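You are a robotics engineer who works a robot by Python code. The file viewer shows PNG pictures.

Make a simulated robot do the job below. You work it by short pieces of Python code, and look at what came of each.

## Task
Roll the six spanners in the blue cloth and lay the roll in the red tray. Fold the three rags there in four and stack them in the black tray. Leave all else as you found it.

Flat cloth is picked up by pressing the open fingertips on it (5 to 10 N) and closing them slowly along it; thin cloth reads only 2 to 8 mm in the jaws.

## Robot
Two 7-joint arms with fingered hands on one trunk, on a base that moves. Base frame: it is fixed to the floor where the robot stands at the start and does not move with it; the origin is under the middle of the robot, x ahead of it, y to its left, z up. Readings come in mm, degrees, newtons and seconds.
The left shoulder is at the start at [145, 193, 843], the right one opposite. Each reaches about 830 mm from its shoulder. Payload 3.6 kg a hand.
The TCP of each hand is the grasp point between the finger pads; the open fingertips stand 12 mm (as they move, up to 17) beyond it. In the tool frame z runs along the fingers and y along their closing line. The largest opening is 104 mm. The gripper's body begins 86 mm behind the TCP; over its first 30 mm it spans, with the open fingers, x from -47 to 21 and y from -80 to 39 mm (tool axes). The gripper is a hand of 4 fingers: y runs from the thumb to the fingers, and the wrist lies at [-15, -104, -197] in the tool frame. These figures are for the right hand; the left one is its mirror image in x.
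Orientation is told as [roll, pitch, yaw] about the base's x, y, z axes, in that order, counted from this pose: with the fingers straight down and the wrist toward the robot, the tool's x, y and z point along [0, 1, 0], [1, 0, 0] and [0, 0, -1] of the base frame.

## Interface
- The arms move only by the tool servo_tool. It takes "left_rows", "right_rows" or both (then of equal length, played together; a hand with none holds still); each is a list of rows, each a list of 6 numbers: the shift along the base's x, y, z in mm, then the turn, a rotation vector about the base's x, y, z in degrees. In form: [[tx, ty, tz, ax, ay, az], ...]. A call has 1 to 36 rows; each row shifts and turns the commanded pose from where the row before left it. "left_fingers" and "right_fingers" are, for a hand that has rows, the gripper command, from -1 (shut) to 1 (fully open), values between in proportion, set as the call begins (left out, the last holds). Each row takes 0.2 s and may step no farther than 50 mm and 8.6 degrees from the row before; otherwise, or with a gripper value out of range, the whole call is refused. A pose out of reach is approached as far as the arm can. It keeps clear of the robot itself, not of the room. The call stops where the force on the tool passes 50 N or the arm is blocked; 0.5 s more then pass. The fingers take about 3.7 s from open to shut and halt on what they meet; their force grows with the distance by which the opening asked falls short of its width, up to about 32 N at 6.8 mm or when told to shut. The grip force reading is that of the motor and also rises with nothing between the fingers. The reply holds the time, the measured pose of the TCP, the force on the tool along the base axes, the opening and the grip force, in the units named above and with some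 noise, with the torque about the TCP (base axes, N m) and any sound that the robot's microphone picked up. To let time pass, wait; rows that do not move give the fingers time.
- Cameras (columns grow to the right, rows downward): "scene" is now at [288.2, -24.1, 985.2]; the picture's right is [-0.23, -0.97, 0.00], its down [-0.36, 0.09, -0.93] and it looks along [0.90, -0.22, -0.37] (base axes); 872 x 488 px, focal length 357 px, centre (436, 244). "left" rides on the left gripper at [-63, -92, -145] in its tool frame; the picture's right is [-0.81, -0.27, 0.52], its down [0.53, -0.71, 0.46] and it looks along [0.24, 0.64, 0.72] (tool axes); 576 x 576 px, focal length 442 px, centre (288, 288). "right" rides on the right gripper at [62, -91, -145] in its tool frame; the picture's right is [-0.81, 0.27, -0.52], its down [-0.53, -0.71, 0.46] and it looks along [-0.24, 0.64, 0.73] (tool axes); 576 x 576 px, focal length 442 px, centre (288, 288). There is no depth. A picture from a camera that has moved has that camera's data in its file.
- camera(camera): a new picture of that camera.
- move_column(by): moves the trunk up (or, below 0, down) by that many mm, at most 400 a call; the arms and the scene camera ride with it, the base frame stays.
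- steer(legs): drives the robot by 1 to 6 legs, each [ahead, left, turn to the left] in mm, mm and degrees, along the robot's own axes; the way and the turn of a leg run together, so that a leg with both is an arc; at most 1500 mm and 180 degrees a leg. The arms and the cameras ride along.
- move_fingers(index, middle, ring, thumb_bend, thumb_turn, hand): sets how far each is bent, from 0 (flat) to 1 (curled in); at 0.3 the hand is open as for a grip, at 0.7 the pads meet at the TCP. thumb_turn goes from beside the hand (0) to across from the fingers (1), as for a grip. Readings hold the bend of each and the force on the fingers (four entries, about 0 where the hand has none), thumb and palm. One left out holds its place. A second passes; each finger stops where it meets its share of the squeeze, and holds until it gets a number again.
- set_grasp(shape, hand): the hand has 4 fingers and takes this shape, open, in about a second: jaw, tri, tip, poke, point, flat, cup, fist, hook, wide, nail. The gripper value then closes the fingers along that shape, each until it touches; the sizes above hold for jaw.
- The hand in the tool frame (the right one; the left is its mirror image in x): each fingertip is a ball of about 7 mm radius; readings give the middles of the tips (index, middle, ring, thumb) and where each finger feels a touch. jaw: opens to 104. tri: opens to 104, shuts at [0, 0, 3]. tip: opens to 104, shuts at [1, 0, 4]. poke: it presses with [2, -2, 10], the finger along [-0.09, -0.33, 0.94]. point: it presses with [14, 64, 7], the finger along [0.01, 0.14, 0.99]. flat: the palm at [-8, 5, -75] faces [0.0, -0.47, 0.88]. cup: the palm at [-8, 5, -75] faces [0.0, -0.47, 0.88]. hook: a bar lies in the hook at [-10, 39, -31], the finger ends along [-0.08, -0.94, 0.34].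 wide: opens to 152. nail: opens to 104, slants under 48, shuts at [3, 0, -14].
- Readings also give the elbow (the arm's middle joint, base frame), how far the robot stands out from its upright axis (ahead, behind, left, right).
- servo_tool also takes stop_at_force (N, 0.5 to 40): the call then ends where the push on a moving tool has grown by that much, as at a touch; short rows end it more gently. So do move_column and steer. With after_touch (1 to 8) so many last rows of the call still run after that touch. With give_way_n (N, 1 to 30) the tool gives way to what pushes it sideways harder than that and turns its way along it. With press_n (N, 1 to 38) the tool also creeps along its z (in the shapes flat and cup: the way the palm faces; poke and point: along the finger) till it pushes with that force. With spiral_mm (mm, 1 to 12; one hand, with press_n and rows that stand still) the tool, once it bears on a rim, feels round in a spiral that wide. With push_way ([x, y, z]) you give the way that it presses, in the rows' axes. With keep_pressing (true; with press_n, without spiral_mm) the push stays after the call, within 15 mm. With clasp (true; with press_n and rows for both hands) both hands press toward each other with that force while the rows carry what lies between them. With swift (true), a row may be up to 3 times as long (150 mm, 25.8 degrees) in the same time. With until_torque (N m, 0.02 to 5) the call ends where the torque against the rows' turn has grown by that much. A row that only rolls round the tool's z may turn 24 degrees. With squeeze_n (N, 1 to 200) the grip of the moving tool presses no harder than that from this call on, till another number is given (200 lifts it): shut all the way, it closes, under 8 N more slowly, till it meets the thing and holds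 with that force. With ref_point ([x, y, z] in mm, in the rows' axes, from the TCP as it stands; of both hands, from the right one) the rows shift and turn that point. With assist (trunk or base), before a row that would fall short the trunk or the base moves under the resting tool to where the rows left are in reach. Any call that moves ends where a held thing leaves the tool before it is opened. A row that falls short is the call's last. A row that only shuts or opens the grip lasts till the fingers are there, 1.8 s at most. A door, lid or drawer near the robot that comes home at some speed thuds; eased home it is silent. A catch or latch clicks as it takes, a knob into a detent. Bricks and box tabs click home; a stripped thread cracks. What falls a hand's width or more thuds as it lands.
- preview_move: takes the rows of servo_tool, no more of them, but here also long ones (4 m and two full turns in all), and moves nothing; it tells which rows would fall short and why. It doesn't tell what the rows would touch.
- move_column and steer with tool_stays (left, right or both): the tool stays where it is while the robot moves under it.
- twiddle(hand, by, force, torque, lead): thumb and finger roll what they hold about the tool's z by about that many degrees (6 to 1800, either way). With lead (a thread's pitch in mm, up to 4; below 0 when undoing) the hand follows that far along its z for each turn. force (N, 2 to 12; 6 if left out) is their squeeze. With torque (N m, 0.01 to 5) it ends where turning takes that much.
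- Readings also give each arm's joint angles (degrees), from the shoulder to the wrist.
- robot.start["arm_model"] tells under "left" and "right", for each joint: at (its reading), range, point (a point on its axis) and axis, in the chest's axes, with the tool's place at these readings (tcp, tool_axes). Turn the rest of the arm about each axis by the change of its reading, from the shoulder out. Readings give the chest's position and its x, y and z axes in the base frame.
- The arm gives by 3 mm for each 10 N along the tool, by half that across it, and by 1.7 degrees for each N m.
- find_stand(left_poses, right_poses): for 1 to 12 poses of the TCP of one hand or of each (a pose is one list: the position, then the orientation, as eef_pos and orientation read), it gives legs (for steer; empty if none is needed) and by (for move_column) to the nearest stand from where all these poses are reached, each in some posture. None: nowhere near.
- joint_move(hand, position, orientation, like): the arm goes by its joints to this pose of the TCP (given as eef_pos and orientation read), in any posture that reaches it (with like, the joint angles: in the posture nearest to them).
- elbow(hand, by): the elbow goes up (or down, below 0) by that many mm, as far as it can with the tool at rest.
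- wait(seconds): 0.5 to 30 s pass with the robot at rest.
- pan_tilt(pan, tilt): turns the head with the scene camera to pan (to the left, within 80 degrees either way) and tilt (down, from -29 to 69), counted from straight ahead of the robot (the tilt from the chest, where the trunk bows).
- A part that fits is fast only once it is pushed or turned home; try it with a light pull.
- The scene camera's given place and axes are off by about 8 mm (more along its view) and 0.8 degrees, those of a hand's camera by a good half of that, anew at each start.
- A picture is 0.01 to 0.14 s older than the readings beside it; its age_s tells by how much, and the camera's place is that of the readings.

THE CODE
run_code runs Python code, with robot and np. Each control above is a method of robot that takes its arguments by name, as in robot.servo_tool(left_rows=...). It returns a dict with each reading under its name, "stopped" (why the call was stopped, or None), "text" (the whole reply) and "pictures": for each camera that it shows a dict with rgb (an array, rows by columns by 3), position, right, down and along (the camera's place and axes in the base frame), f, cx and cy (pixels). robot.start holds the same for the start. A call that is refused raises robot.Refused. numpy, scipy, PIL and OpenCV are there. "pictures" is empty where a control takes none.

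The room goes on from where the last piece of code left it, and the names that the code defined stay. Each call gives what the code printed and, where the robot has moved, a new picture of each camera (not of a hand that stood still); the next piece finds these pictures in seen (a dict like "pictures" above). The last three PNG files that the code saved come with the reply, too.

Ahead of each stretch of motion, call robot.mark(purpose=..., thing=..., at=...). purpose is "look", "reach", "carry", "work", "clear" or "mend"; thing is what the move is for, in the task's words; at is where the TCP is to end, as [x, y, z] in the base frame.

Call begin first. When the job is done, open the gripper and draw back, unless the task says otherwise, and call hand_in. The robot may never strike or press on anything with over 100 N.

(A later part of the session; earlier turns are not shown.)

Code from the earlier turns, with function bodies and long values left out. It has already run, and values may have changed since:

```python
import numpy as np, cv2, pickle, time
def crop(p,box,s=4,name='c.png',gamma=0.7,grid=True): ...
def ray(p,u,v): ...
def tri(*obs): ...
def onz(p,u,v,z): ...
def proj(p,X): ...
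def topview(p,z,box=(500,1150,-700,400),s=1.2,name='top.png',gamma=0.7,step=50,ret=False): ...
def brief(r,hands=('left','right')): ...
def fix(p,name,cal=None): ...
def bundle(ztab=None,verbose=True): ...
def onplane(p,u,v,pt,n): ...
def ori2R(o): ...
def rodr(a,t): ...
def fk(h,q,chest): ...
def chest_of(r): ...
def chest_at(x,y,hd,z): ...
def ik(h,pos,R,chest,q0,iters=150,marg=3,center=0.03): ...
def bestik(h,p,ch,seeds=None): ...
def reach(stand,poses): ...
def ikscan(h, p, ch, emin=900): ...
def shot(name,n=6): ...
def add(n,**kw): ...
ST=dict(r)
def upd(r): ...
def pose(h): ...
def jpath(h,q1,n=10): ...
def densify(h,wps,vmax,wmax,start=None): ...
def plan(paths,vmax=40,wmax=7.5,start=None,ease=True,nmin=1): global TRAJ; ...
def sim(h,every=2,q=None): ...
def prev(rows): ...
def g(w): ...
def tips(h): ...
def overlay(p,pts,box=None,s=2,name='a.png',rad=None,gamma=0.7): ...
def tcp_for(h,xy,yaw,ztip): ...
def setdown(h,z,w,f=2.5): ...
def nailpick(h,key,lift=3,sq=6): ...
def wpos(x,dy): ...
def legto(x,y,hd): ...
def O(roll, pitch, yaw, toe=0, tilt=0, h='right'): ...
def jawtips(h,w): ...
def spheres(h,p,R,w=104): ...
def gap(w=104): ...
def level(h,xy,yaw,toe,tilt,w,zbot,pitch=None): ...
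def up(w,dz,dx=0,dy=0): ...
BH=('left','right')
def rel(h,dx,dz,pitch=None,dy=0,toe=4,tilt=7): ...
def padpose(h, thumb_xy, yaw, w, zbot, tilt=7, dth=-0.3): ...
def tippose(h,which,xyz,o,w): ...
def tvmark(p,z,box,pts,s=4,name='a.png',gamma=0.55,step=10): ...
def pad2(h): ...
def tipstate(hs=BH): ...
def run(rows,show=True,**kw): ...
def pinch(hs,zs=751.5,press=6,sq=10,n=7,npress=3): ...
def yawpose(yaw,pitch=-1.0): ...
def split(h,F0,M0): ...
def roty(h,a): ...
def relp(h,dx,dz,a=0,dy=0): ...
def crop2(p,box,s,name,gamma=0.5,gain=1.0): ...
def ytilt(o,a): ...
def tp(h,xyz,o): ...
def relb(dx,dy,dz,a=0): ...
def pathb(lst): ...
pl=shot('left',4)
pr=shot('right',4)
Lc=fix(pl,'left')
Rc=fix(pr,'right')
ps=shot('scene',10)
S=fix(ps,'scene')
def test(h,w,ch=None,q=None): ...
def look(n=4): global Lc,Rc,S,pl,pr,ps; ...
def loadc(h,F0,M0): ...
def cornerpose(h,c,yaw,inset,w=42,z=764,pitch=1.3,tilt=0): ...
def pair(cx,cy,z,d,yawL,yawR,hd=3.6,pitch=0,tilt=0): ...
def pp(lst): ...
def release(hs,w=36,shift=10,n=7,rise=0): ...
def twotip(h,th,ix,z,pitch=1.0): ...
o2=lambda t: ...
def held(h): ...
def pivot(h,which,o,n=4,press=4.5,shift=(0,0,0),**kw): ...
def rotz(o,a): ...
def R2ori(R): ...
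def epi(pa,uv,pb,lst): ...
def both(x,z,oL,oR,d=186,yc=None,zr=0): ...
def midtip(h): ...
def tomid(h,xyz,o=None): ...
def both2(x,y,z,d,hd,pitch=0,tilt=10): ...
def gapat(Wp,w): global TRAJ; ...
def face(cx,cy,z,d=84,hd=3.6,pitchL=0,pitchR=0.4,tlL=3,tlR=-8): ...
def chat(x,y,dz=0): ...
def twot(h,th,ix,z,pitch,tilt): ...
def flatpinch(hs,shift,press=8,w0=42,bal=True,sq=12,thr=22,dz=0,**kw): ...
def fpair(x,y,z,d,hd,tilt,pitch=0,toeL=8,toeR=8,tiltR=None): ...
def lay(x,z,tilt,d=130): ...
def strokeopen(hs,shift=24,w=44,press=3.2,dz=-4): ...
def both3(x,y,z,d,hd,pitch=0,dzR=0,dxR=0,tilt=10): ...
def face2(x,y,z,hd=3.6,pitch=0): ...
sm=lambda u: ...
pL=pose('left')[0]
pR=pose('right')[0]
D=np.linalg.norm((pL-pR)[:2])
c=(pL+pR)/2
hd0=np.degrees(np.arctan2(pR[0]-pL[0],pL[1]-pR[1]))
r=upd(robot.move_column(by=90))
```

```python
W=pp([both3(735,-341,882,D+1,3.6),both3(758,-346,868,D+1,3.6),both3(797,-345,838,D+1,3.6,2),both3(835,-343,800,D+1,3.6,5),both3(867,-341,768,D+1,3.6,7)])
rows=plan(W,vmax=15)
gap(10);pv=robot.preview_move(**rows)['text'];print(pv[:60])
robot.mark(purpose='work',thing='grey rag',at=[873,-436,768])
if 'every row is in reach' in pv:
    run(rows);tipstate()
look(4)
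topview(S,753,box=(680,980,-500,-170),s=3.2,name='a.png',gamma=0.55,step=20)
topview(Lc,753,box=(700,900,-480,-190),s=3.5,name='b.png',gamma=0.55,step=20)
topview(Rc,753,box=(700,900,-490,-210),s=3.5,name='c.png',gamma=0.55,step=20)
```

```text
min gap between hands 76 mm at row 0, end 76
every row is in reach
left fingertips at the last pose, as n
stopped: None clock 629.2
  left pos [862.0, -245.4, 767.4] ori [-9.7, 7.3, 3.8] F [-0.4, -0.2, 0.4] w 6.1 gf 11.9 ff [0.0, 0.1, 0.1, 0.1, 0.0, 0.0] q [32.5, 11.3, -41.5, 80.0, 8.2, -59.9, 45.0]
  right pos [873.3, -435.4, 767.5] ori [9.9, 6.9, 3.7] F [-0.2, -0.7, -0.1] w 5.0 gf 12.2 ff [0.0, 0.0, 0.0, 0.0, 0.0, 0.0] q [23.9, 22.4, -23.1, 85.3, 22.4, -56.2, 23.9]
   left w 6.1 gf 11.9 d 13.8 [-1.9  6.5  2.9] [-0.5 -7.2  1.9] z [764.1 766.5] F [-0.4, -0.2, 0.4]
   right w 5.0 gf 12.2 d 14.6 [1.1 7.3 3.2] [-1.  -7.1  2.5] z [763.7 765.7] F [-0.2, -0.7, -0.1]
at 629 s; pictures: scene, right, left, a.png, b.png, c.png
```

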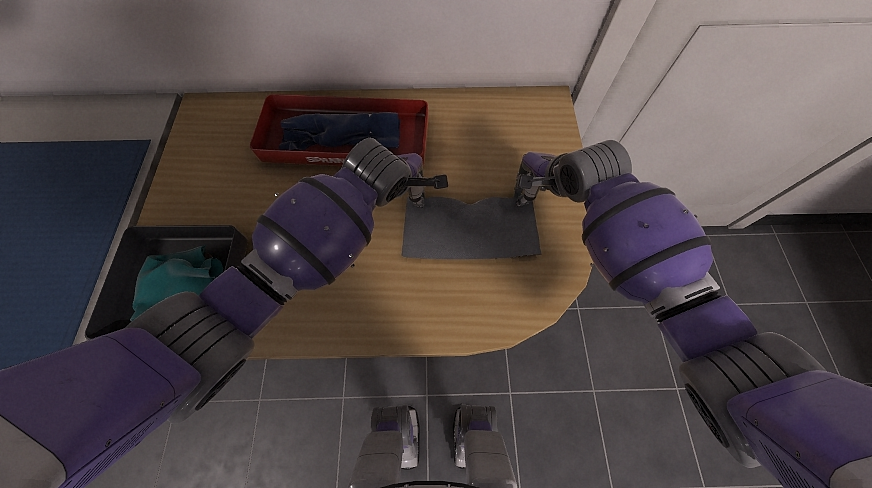

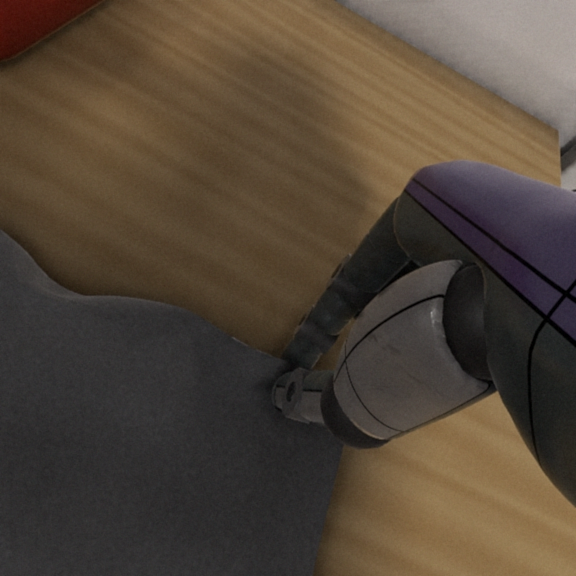

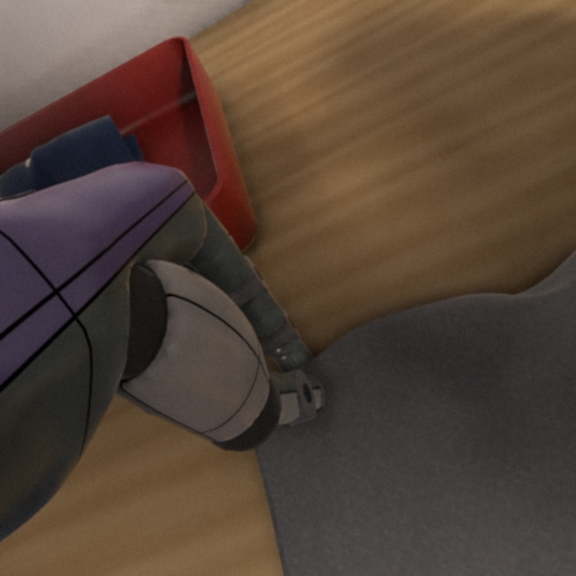

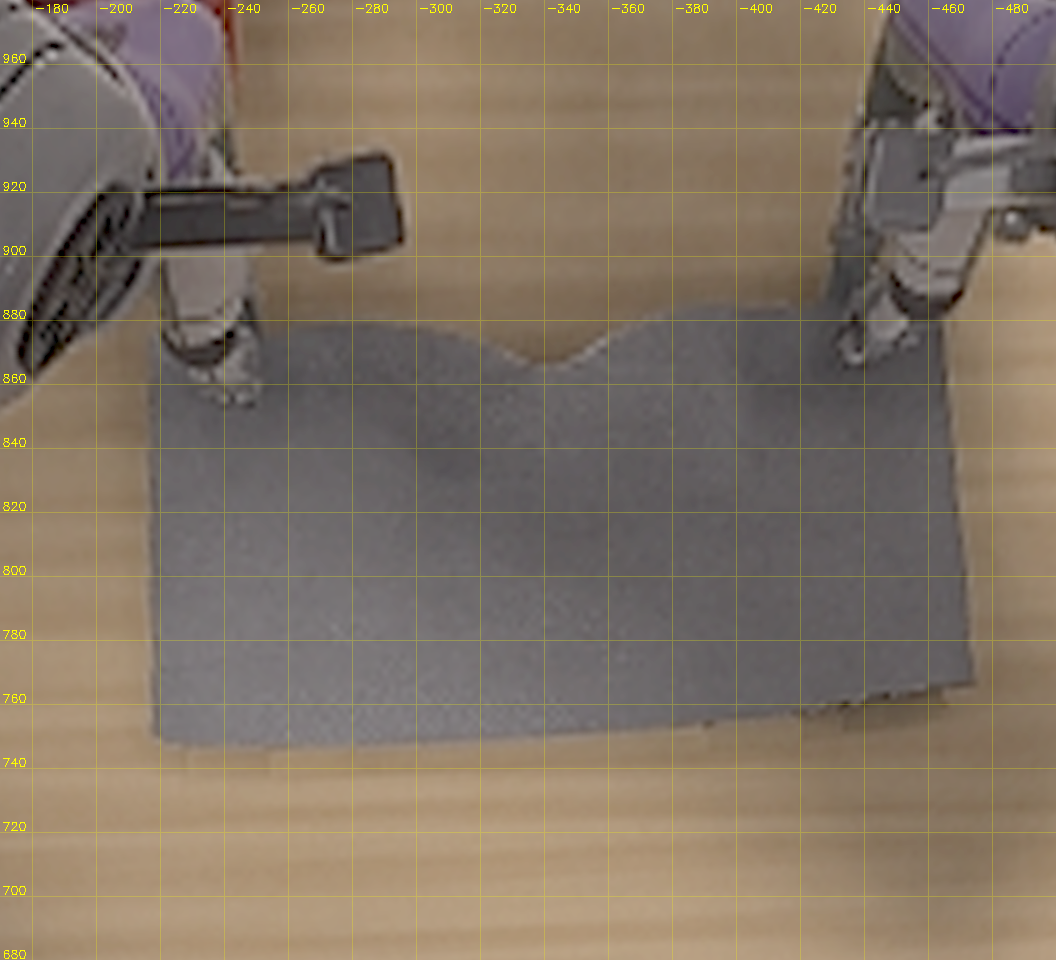

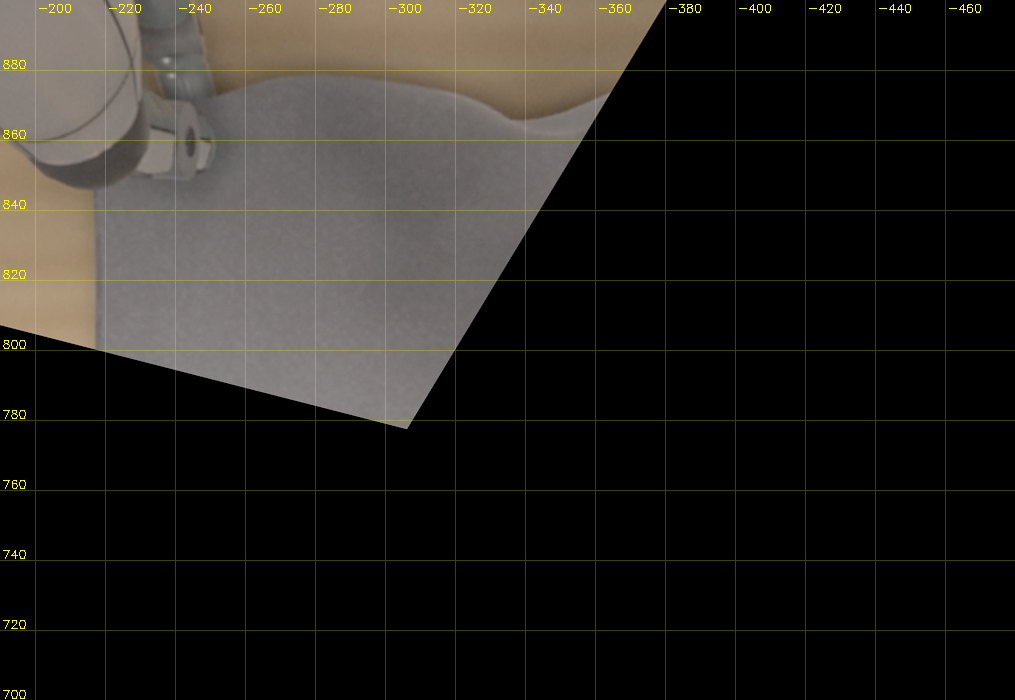

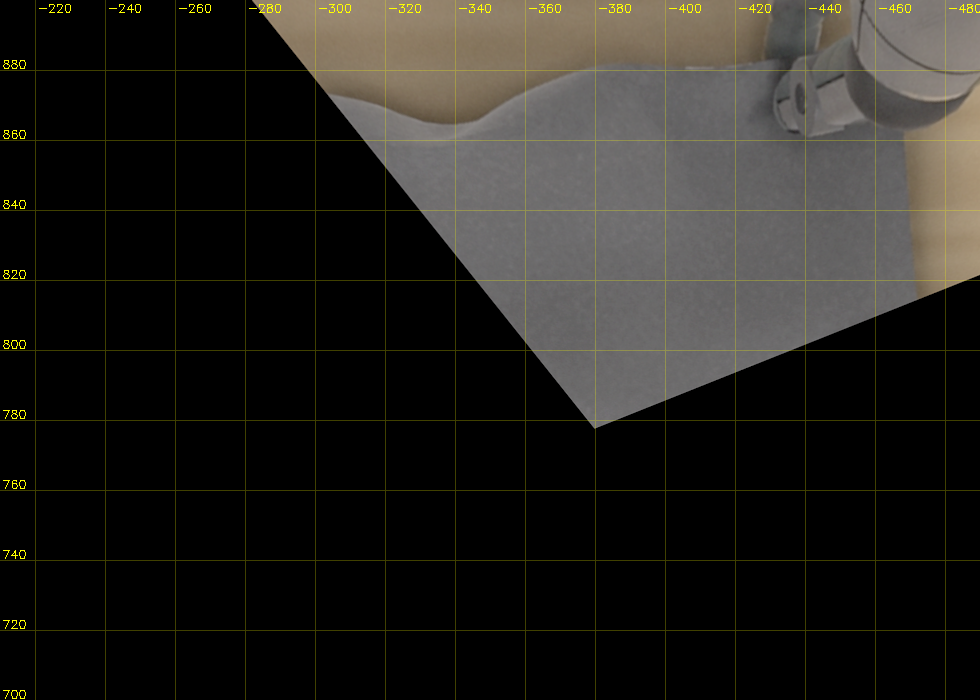

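```python
pL=pose('left')[0];pR=pose('right')[0];oL=list(ST['left_orientation']);oR=list(ST['right_orientation'])
r0={h+'_rows':[[4.0,0.2,0.6,0,0,0]]*4 for h in BH}
st={'left':(pL+[16,0.8,2.4],ori2R(oL)),'right':(pR+[16,0.8,2.4],ori2R(oR))}
F=face(809,-343,800,d=80,hd=3.6,tlL=1,tlR=-10)
WL=[list(pL+[17,0,26])+oL,[868,-262,818]+O(0,0,-25,0,9,'left'),[858,-305,820]+O(0,0,-62,0,4,'left'),F['left']]
WR=[list(pR+[18,1,28])+oR,[845,-440,822]+O(0,0,32,0,7),[788,-395,822]+O(0,0,69,0,-4),F['right']]
r1=plan({'left':WL,'right':WR},vmax=24,wmax=7.3,start=st)
gp=gap(44)
rows={k:r0[k]+r1[k] for k in r0};pv=robot.preview_move(**rows)['text'];print(len(rows['left_rows']),pv[:60])
if gp>3 and 'every row is in reach' in pv:
    robot.mark(purpose='reach',thing='grey rag middle line',at=[round(v) for v in F['right'][:3]])
    run(rows,left_fingers=g(42),right_fingers=g(42));tipstate()
    look(5)
    topview(S,753,box=(680,980,-500,-170),s=3.2,name='a.png',gamma=0.55,step=20)
    topview(Lc,755,box=(700,920,-490,-190),s=3.5,name='b.png',gamma=0.55,step=20)
    topview(Rc,755,box=(700,920,-490,-190),s=3.5,name='c.png',gamma=0.55,step=20)
```

```text
min gap between hands 28 mm at row 12, end 33
18 every row is in reach
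left fingertips at the last pose, as n
stopped: None clock 633.4
  left pos [848.9, -340.9, 800.3] ori [-0.9, 0.0, -86.3] F [0.1, -0.1, 0.3] w 43.0 gf 0.1 ff [0.0, 0.0, 0.1, 0.0, 0.0, 0.0] q [55.0, 7.5, -60.8, 58.6, 72.3, -57.8, -58.9]
  right pos [769.6, -345.9, 800.5] ori [-10.2, 0.6, 93.8] F [0.0, -0.5, -0.5] w 41.2 gf 0.0 ff [0.1, 0.0, 0.0, 0.1, 0.0, 0.0] q [31.5, 36.4, -48.9, 98.9, 62.0, -54.4, -58.4]
   left w 43.0 gf 0.1 d 57.7 [ 0.3 28.3  4.7] [ -0.1 -29.4   2.8] z [795.6 797.5] F [0.1, -0.1, 0.3]
   right w 41.2 gf 0.0 d 58.2 [-0.2 28.5  3.7] [ -0.4 -29.7   3.1] z [796.6 797.8] F [0.0, -0.5, -0.5]
at 633 s; pictures: scene, right, left, a.png, b.png, c.png
```

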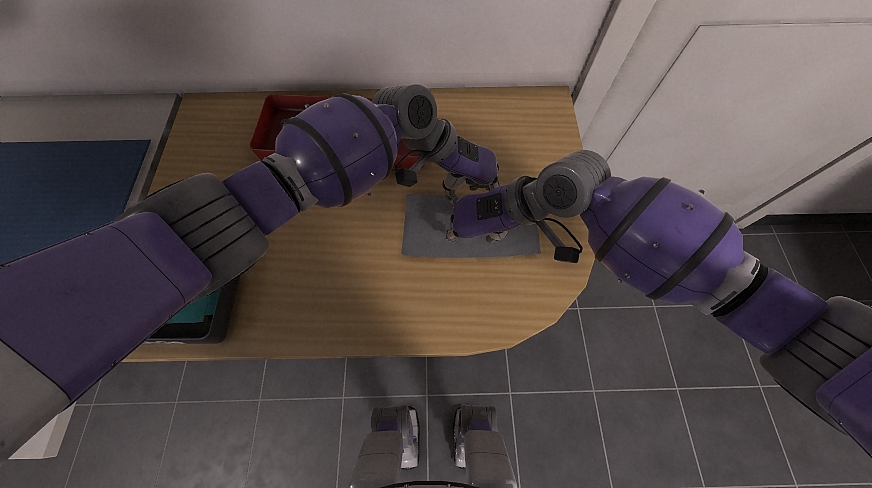

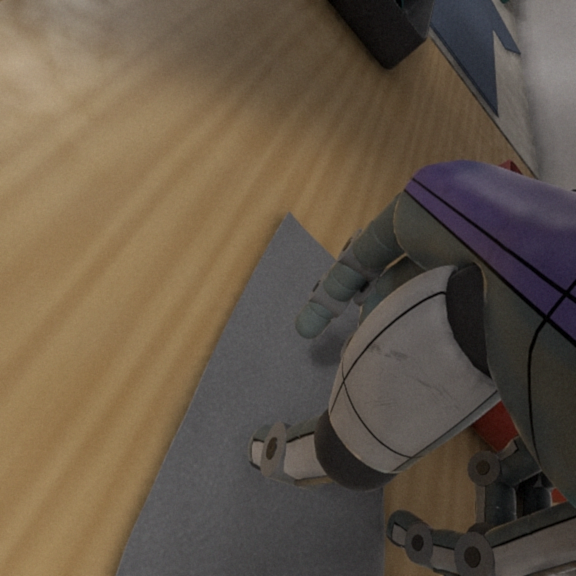

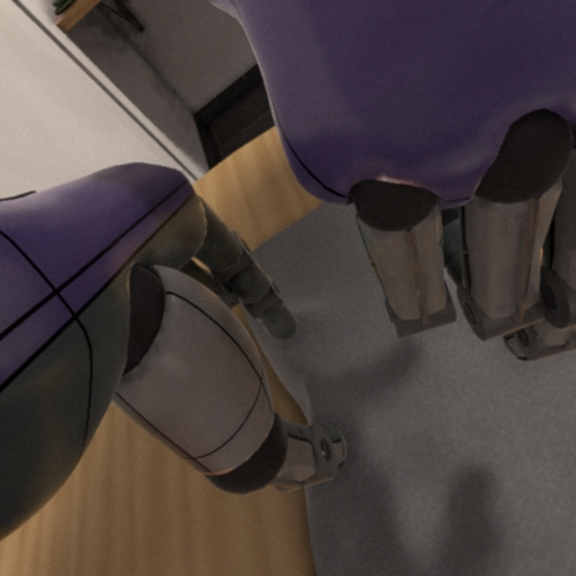

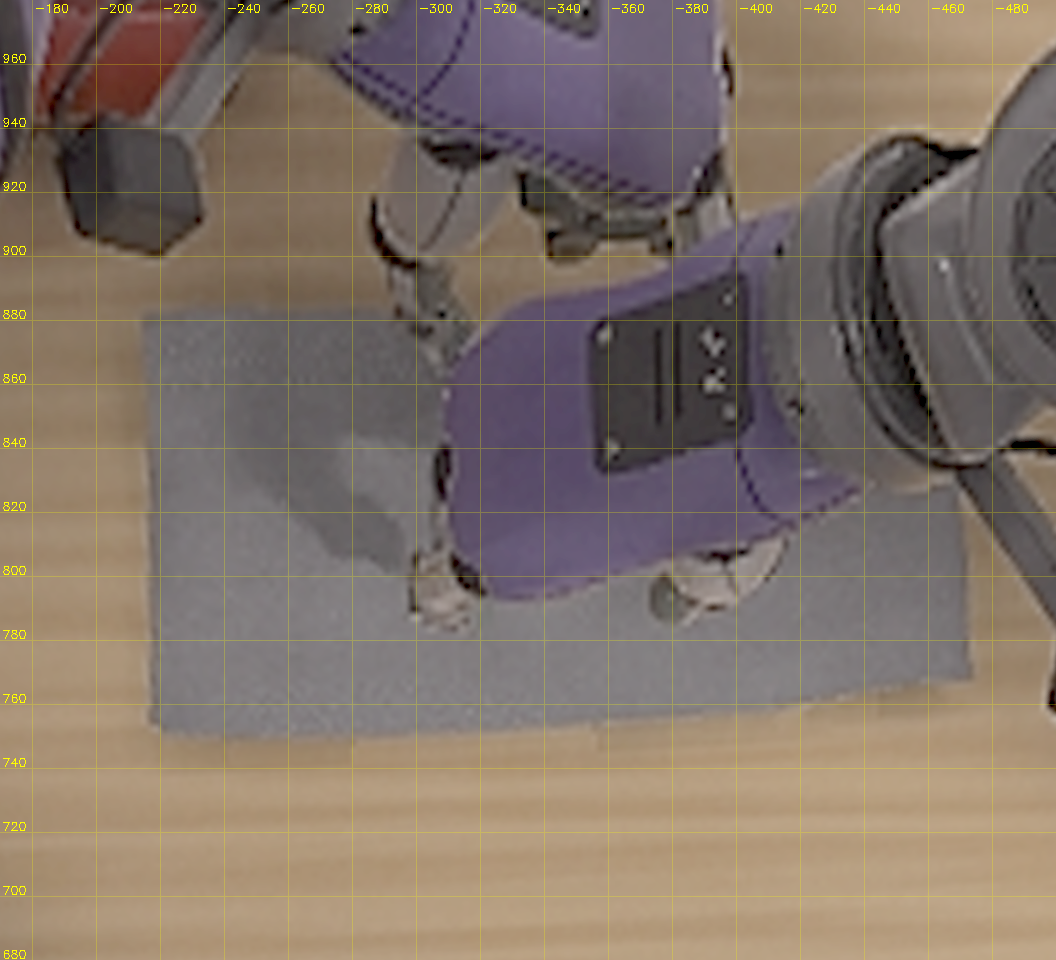

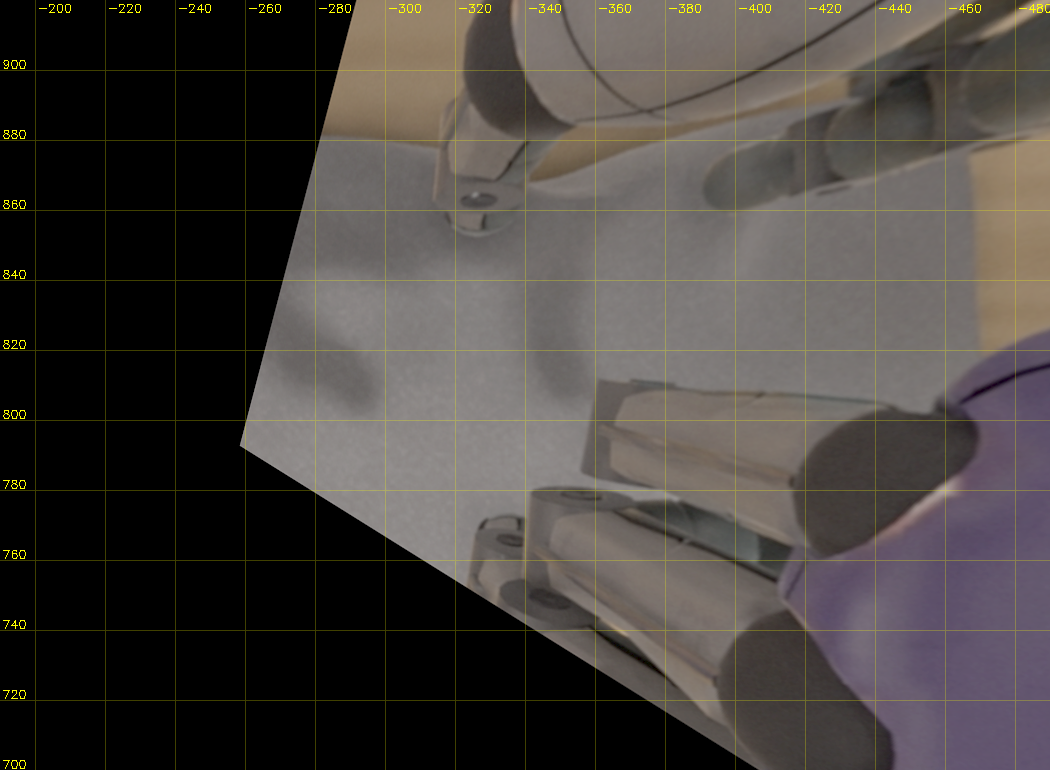

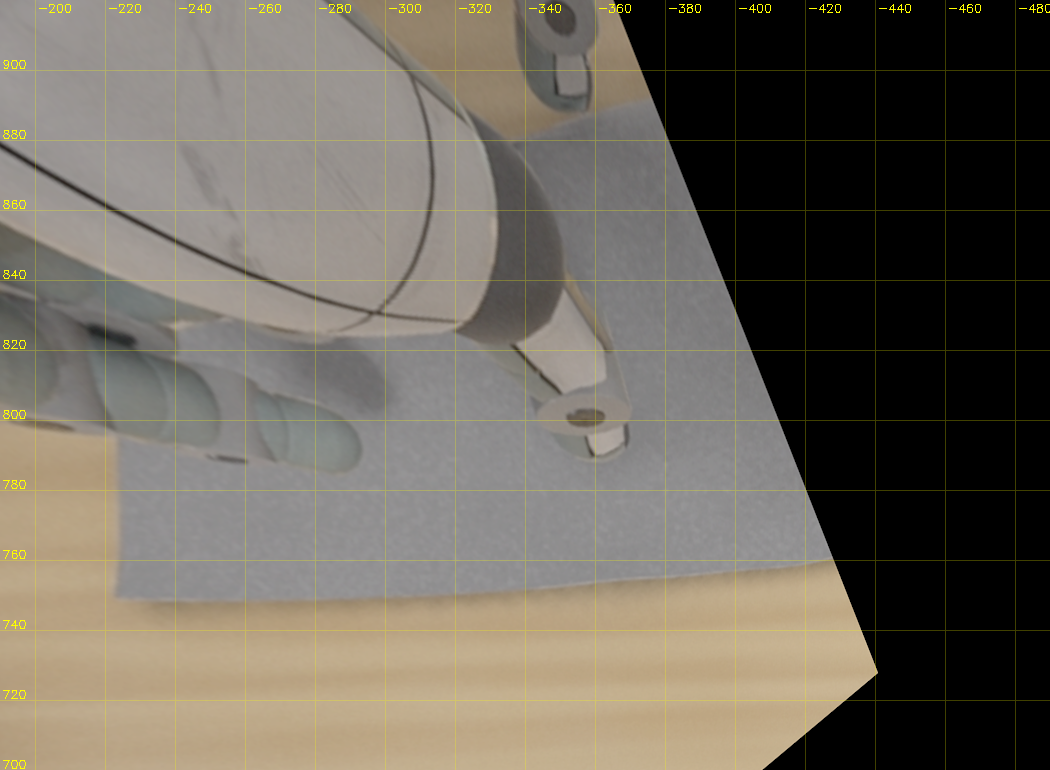

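```python
TL=tomid('left',[854,-340.5,765],O(0,-0.8,-86.4,0,2,'left'));TR=tomid('right',[778,-345.5,764],O(0,-0.4,93.6,0,-10,'right'))
rows=plan({'left':[TL],'right':[TR]},vmax=14);gap(42)
robot.mark(purpose='work',thing='grey rag',at=[round(v) for v in TL[:3]])
run(rows,show=False);print(tips('left')[[0,3]].round(1),tips('right')[[0,3]].round(1))
flatpinch(BH,shift=3,press=8.5,w0=42,push_way=[0,0,-1])
print(held('left'),held('right'),midtip('left'),midtip('right'))
look(3)
topview(S,753,box=(680,980,-500,-170),s=3.2,name='a.png',gamma=0.55,step=20)
```

```text
min gap between hands 32 mm at row 3, end 32
[[ 855.7 -369.2  764.8]
 [ 851.8 -311.6  765.7]] [[ 776.  -316.9  763.7]
 [ 779.6 -375.   764.1]]
   load {'left': (-36, 11.4), 'right': (-37, 12.1)}
   load {'left': (2, 3.8), 'right': (-16, 5.3)}
   left w 27.9 gf 1.6 d 36.1 [-1.  17.5  2.5] [ -1.2 -18.6   2.5] z [759.9 759.9] F [-1.3, 0.2, 4.3]
   right w 33.0 gf 4.2 d 35.0 [ 1.1 16.2  2.5] [ -0.4 -18.8   1.4] z [758.7 760.4] F [0.2, -0.4, 4.9]
   left w 9.0 gf 1.4 d 17.2 [-2.5  8.5  2.5] [-1.9 -8.7  2.3] z [760.  760.2] F [-2.0, 1.3, 10.4]
   right w 7.6 gf 1.1 d 18.7 [1.1 7.6 3.2] [ -2.  -10.8   2.8] z [758.7 759.8] F [-0.1, -1.5, 8.4]
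   left w 6.5 gf 12.0 d 16.2 [-2.3  7.1  3.2] [-0.8 -9.   2.2] z [759.6 760.5] F [-2.3, 0.3, 5.1]
   right w 6.1 gf 11.7 d 16.3 [1.7 5.6 3.5] [ -1.5 -10.3   1.6] z [758.4 761. ] F [0.9, -0.8, 4.8]
True True [ 852.20164201 -342.94346937  760.05861109] [ 777.78970951 -344.64890946  759.69444438]
at 640 s; pictures: scene, right, left, a.png
```

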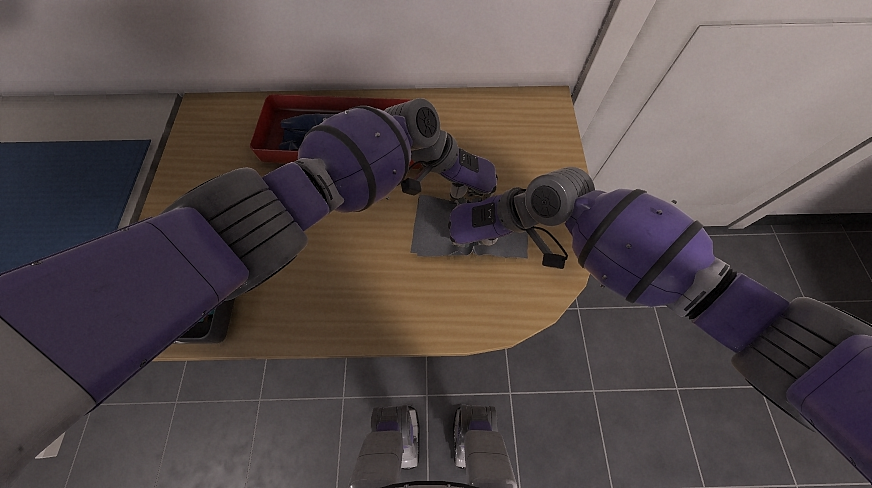

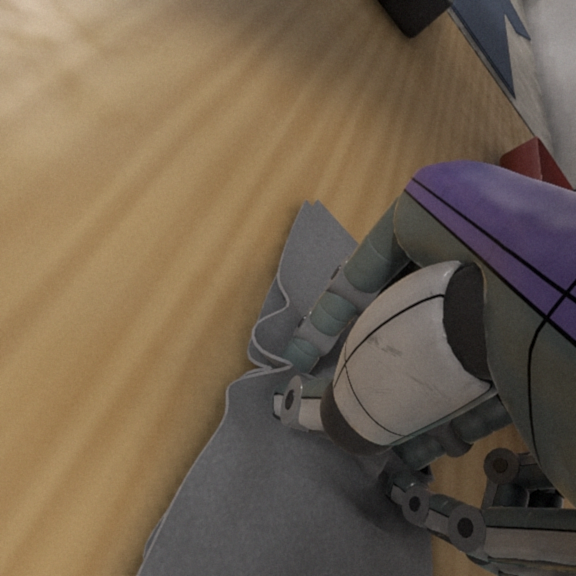

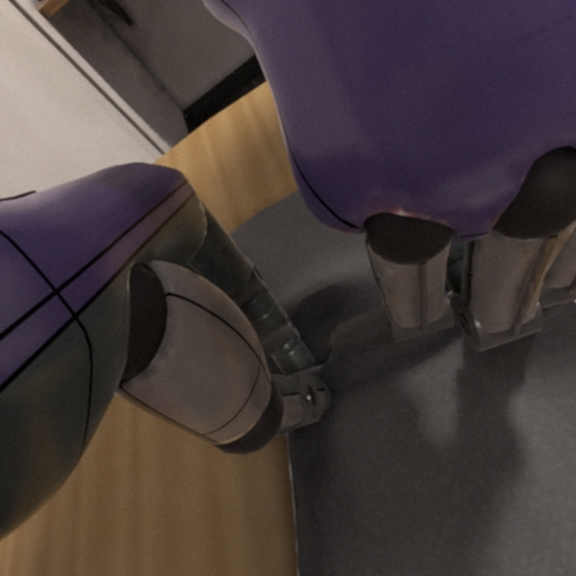

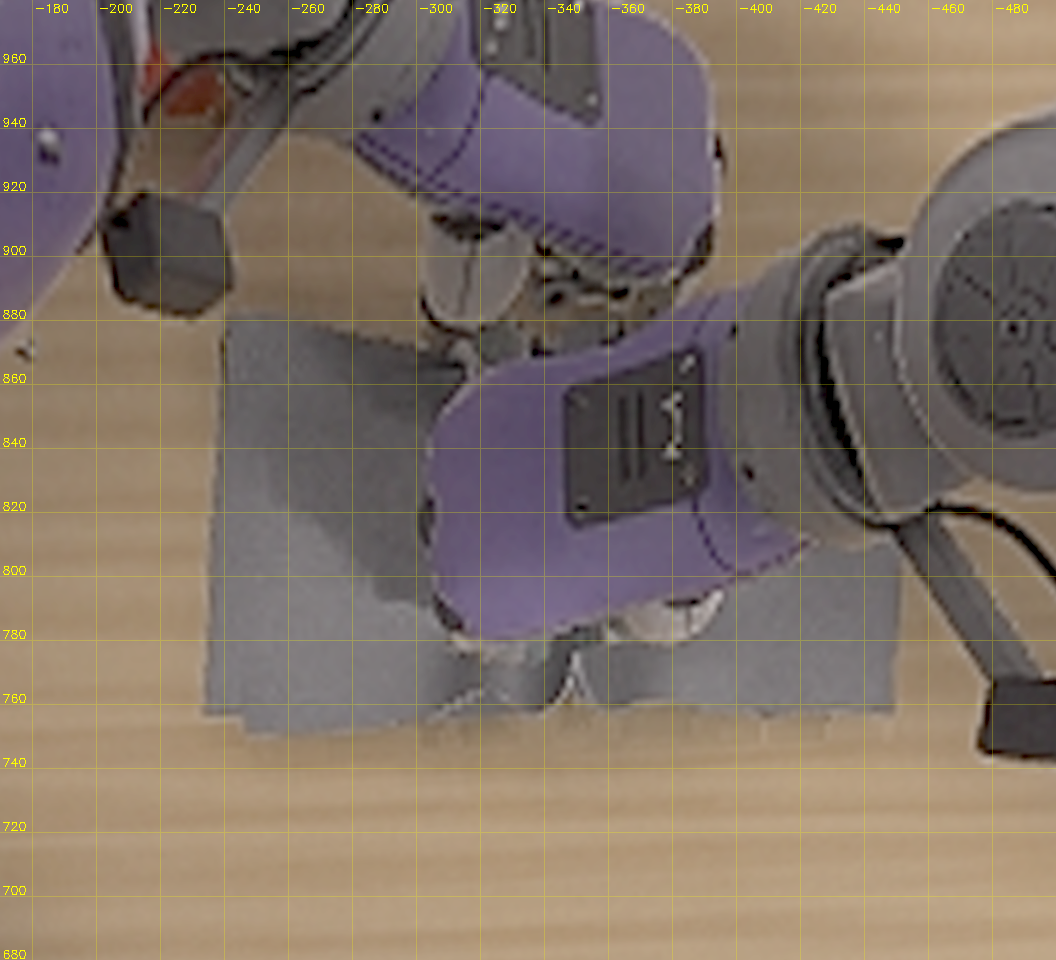

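```python
pL=pose('left')[0];pR=pose('right')[0];c=(pL+pR)/2;D2=np.linalg.norm((pL-pR)[:2]);hd0=np.degrees(np.arctan2(pL[1]-pR[1],pL[0]-pR[0]));print(pL,pR,D2,hd0)
W=pp([face2(c[0],c[1],800,hd0+0.5),face2(c[0]-4,c[1]+4,862,hd0+1.5),face2(c[0]-30,c[1]+55,896,3),face2(720,-135,895,3.7)])
rows=plan(W,vmax=19);gap(10);pv=robot.preview_move(**rows)['text'];print(len(rows['left_rows']),pv[:60])
if 'every row is in reach' in pv:
    robot.mark(purpose='work',thing='grey rag',at=[757,-133,895])
    run(rows);tipstate()
    look(3)
    crop2(pl,(280,240,576,576),3,'b.png',gamma=0.5,gain=1.2)
    crop2(pr,(80,310,440,576),3,'a.png',gamma=0.5,gain=1.2)
    crop2(ps,(270,190,400,310),7,'c.png',gamma=0.5,gain=1.2)
```

```text
[ 853.9 -343.8  762.7] [ 777.3 -342.3  762.2] 76.61468527638813 -1.121836636454575
min gap between hands 30 mm at row 8, end 30
19 every row is in reach
left fingertips at the last pose, as n
stopped: None clock 644.5
  left pos [758.1, -132.1, 893.0] ori [-1.9, 0.1, -86.0] F [-1.1, -0.2, 0.0] w 6.5 gf 12.0 ff [0.0, 0.0, 0.1, 0.1, 0.1, 0.0] q [43.4, 49.0, -48.2, 103.1, 85.1, -67.6, -55.1]
  right pos [681.5, -137.7, 892.8] ori [-8.7, 0.0, 93.9] F [0.9, -0.5, -0.9] w 6.1 gf 11.4 ff [0.1, 0.0, 0.0, 0.1, 0.0, 0.0] q [37.6, 10.0, -62.3, 109.4, 34.1, -73.0, -23.0]
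   left w 6.5 gf 12.0 d 16.2 [-2.3  7.1  3.2] [-0.8 -9.   2.2] z [889.9 890.8] F [-1.1, -0.2, 0.0]
   right w 6.1 gf 11.4 d 16.7 [1.2 6.1 3.3] [ -1.5 -10.3   1.6] z [889.4 891.4] F [0.9, -0.5, -0.9]
at 646 s; pictures: scene, right, left, b.png, a.png, c.png
```

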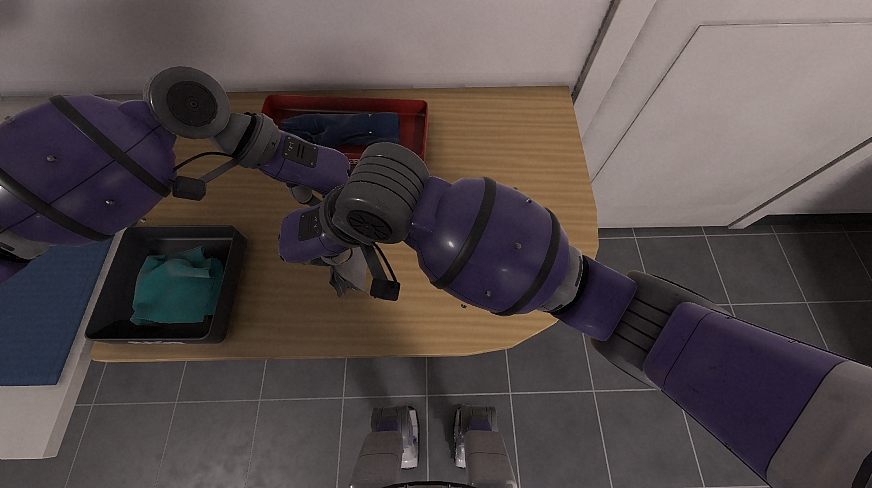

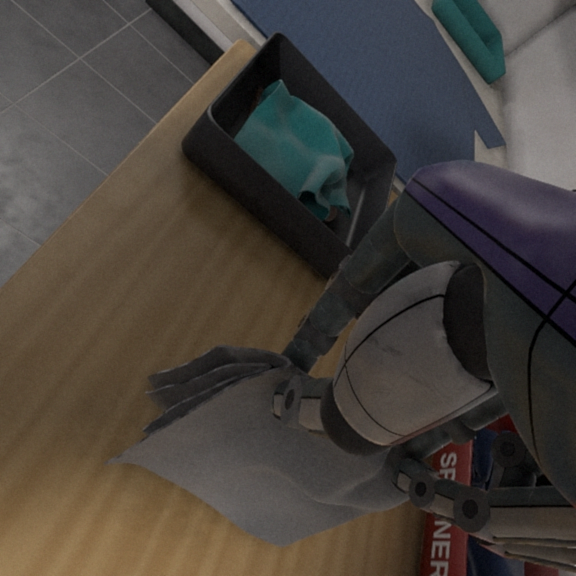

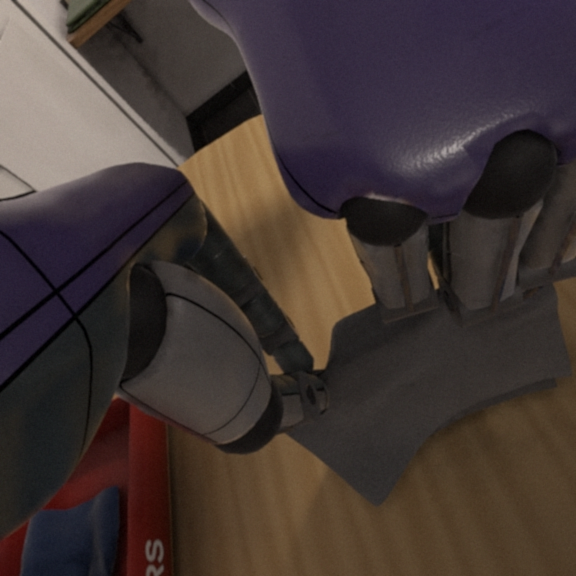

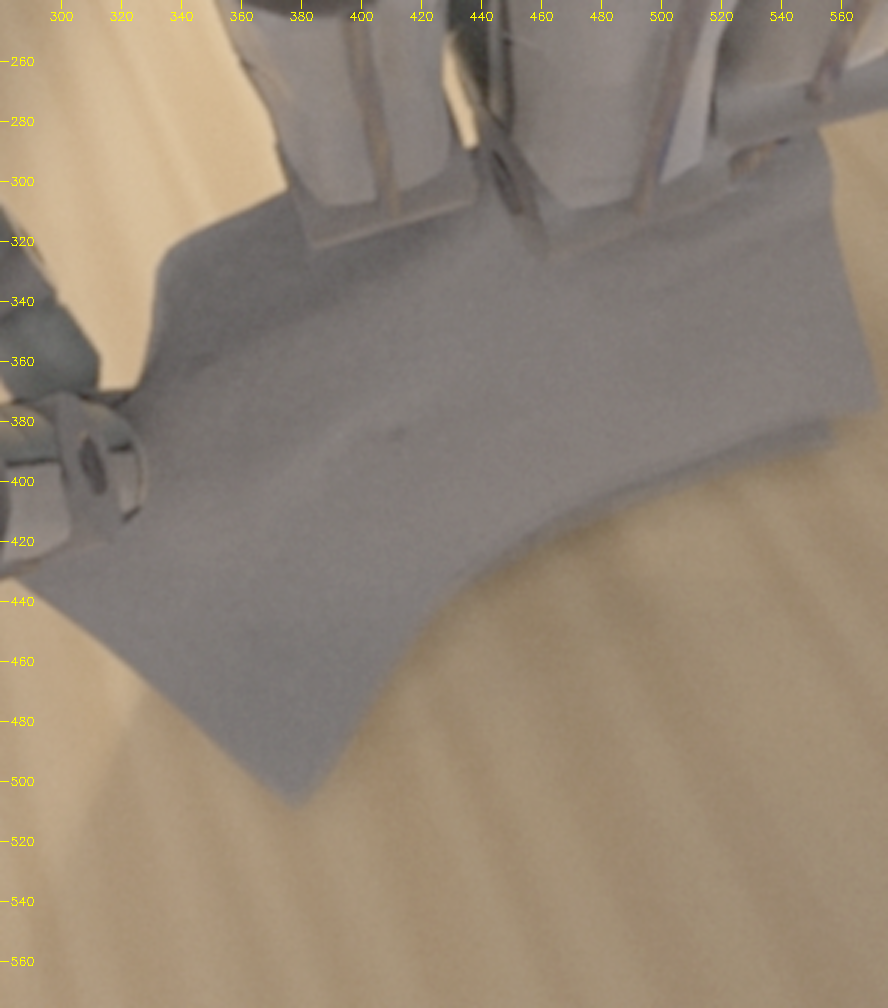

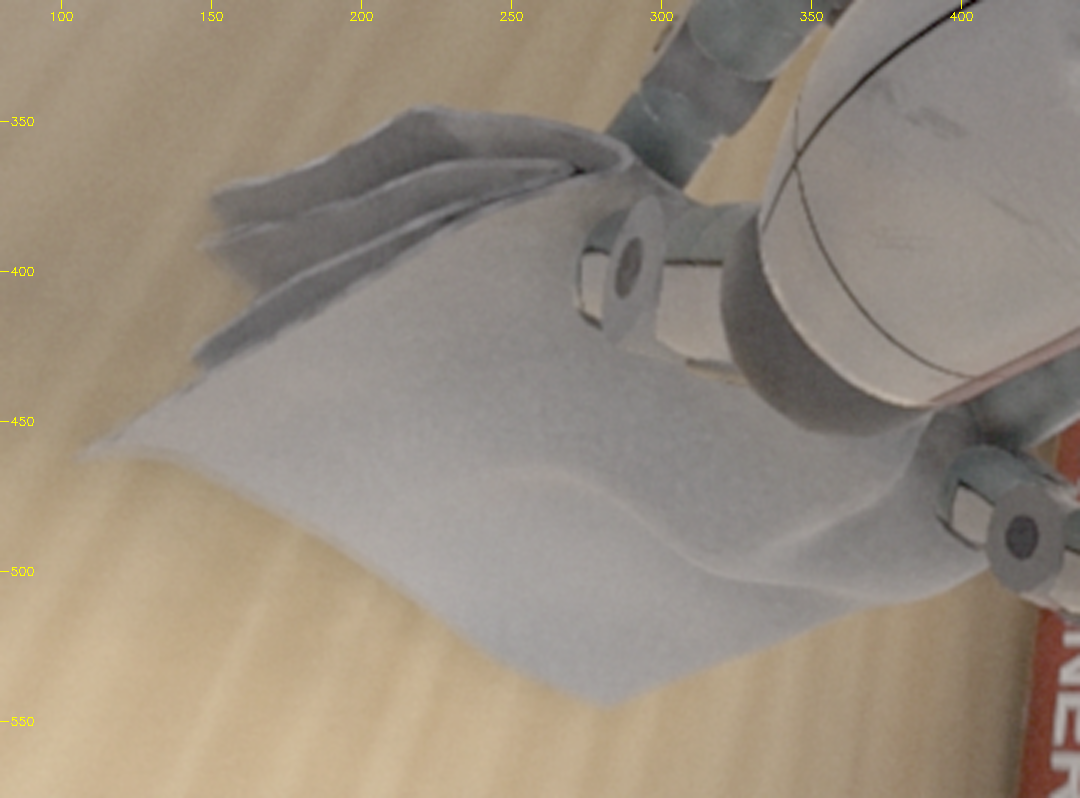

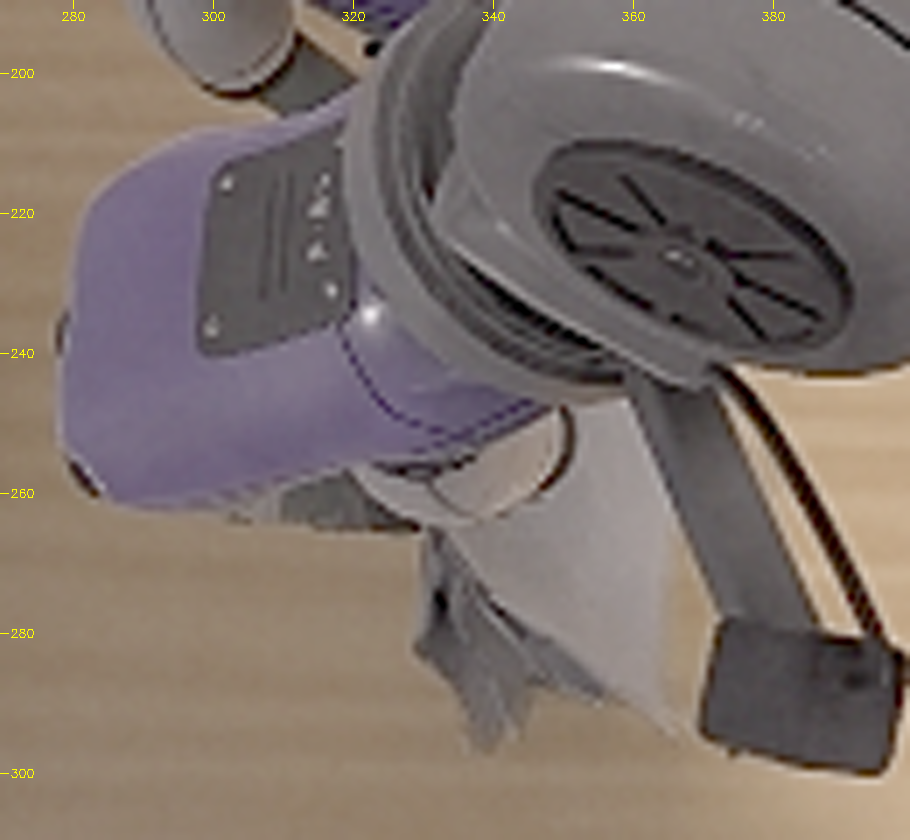

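```python
look(6)
topview(S,776,box=(540,800,40,300),s=4,name='a.png',gamma=0.5,step=20)
topview(Rc,776,box=(540,800,40,300),s=4,name='b.png',gamma=0.5,step=20)
crop2(pr,(220,60,370,240),6,'c.png',gamma=0.5,gain=1.2)
```

```text
at 646 s; pictures: a.png, b.png, c.png
```

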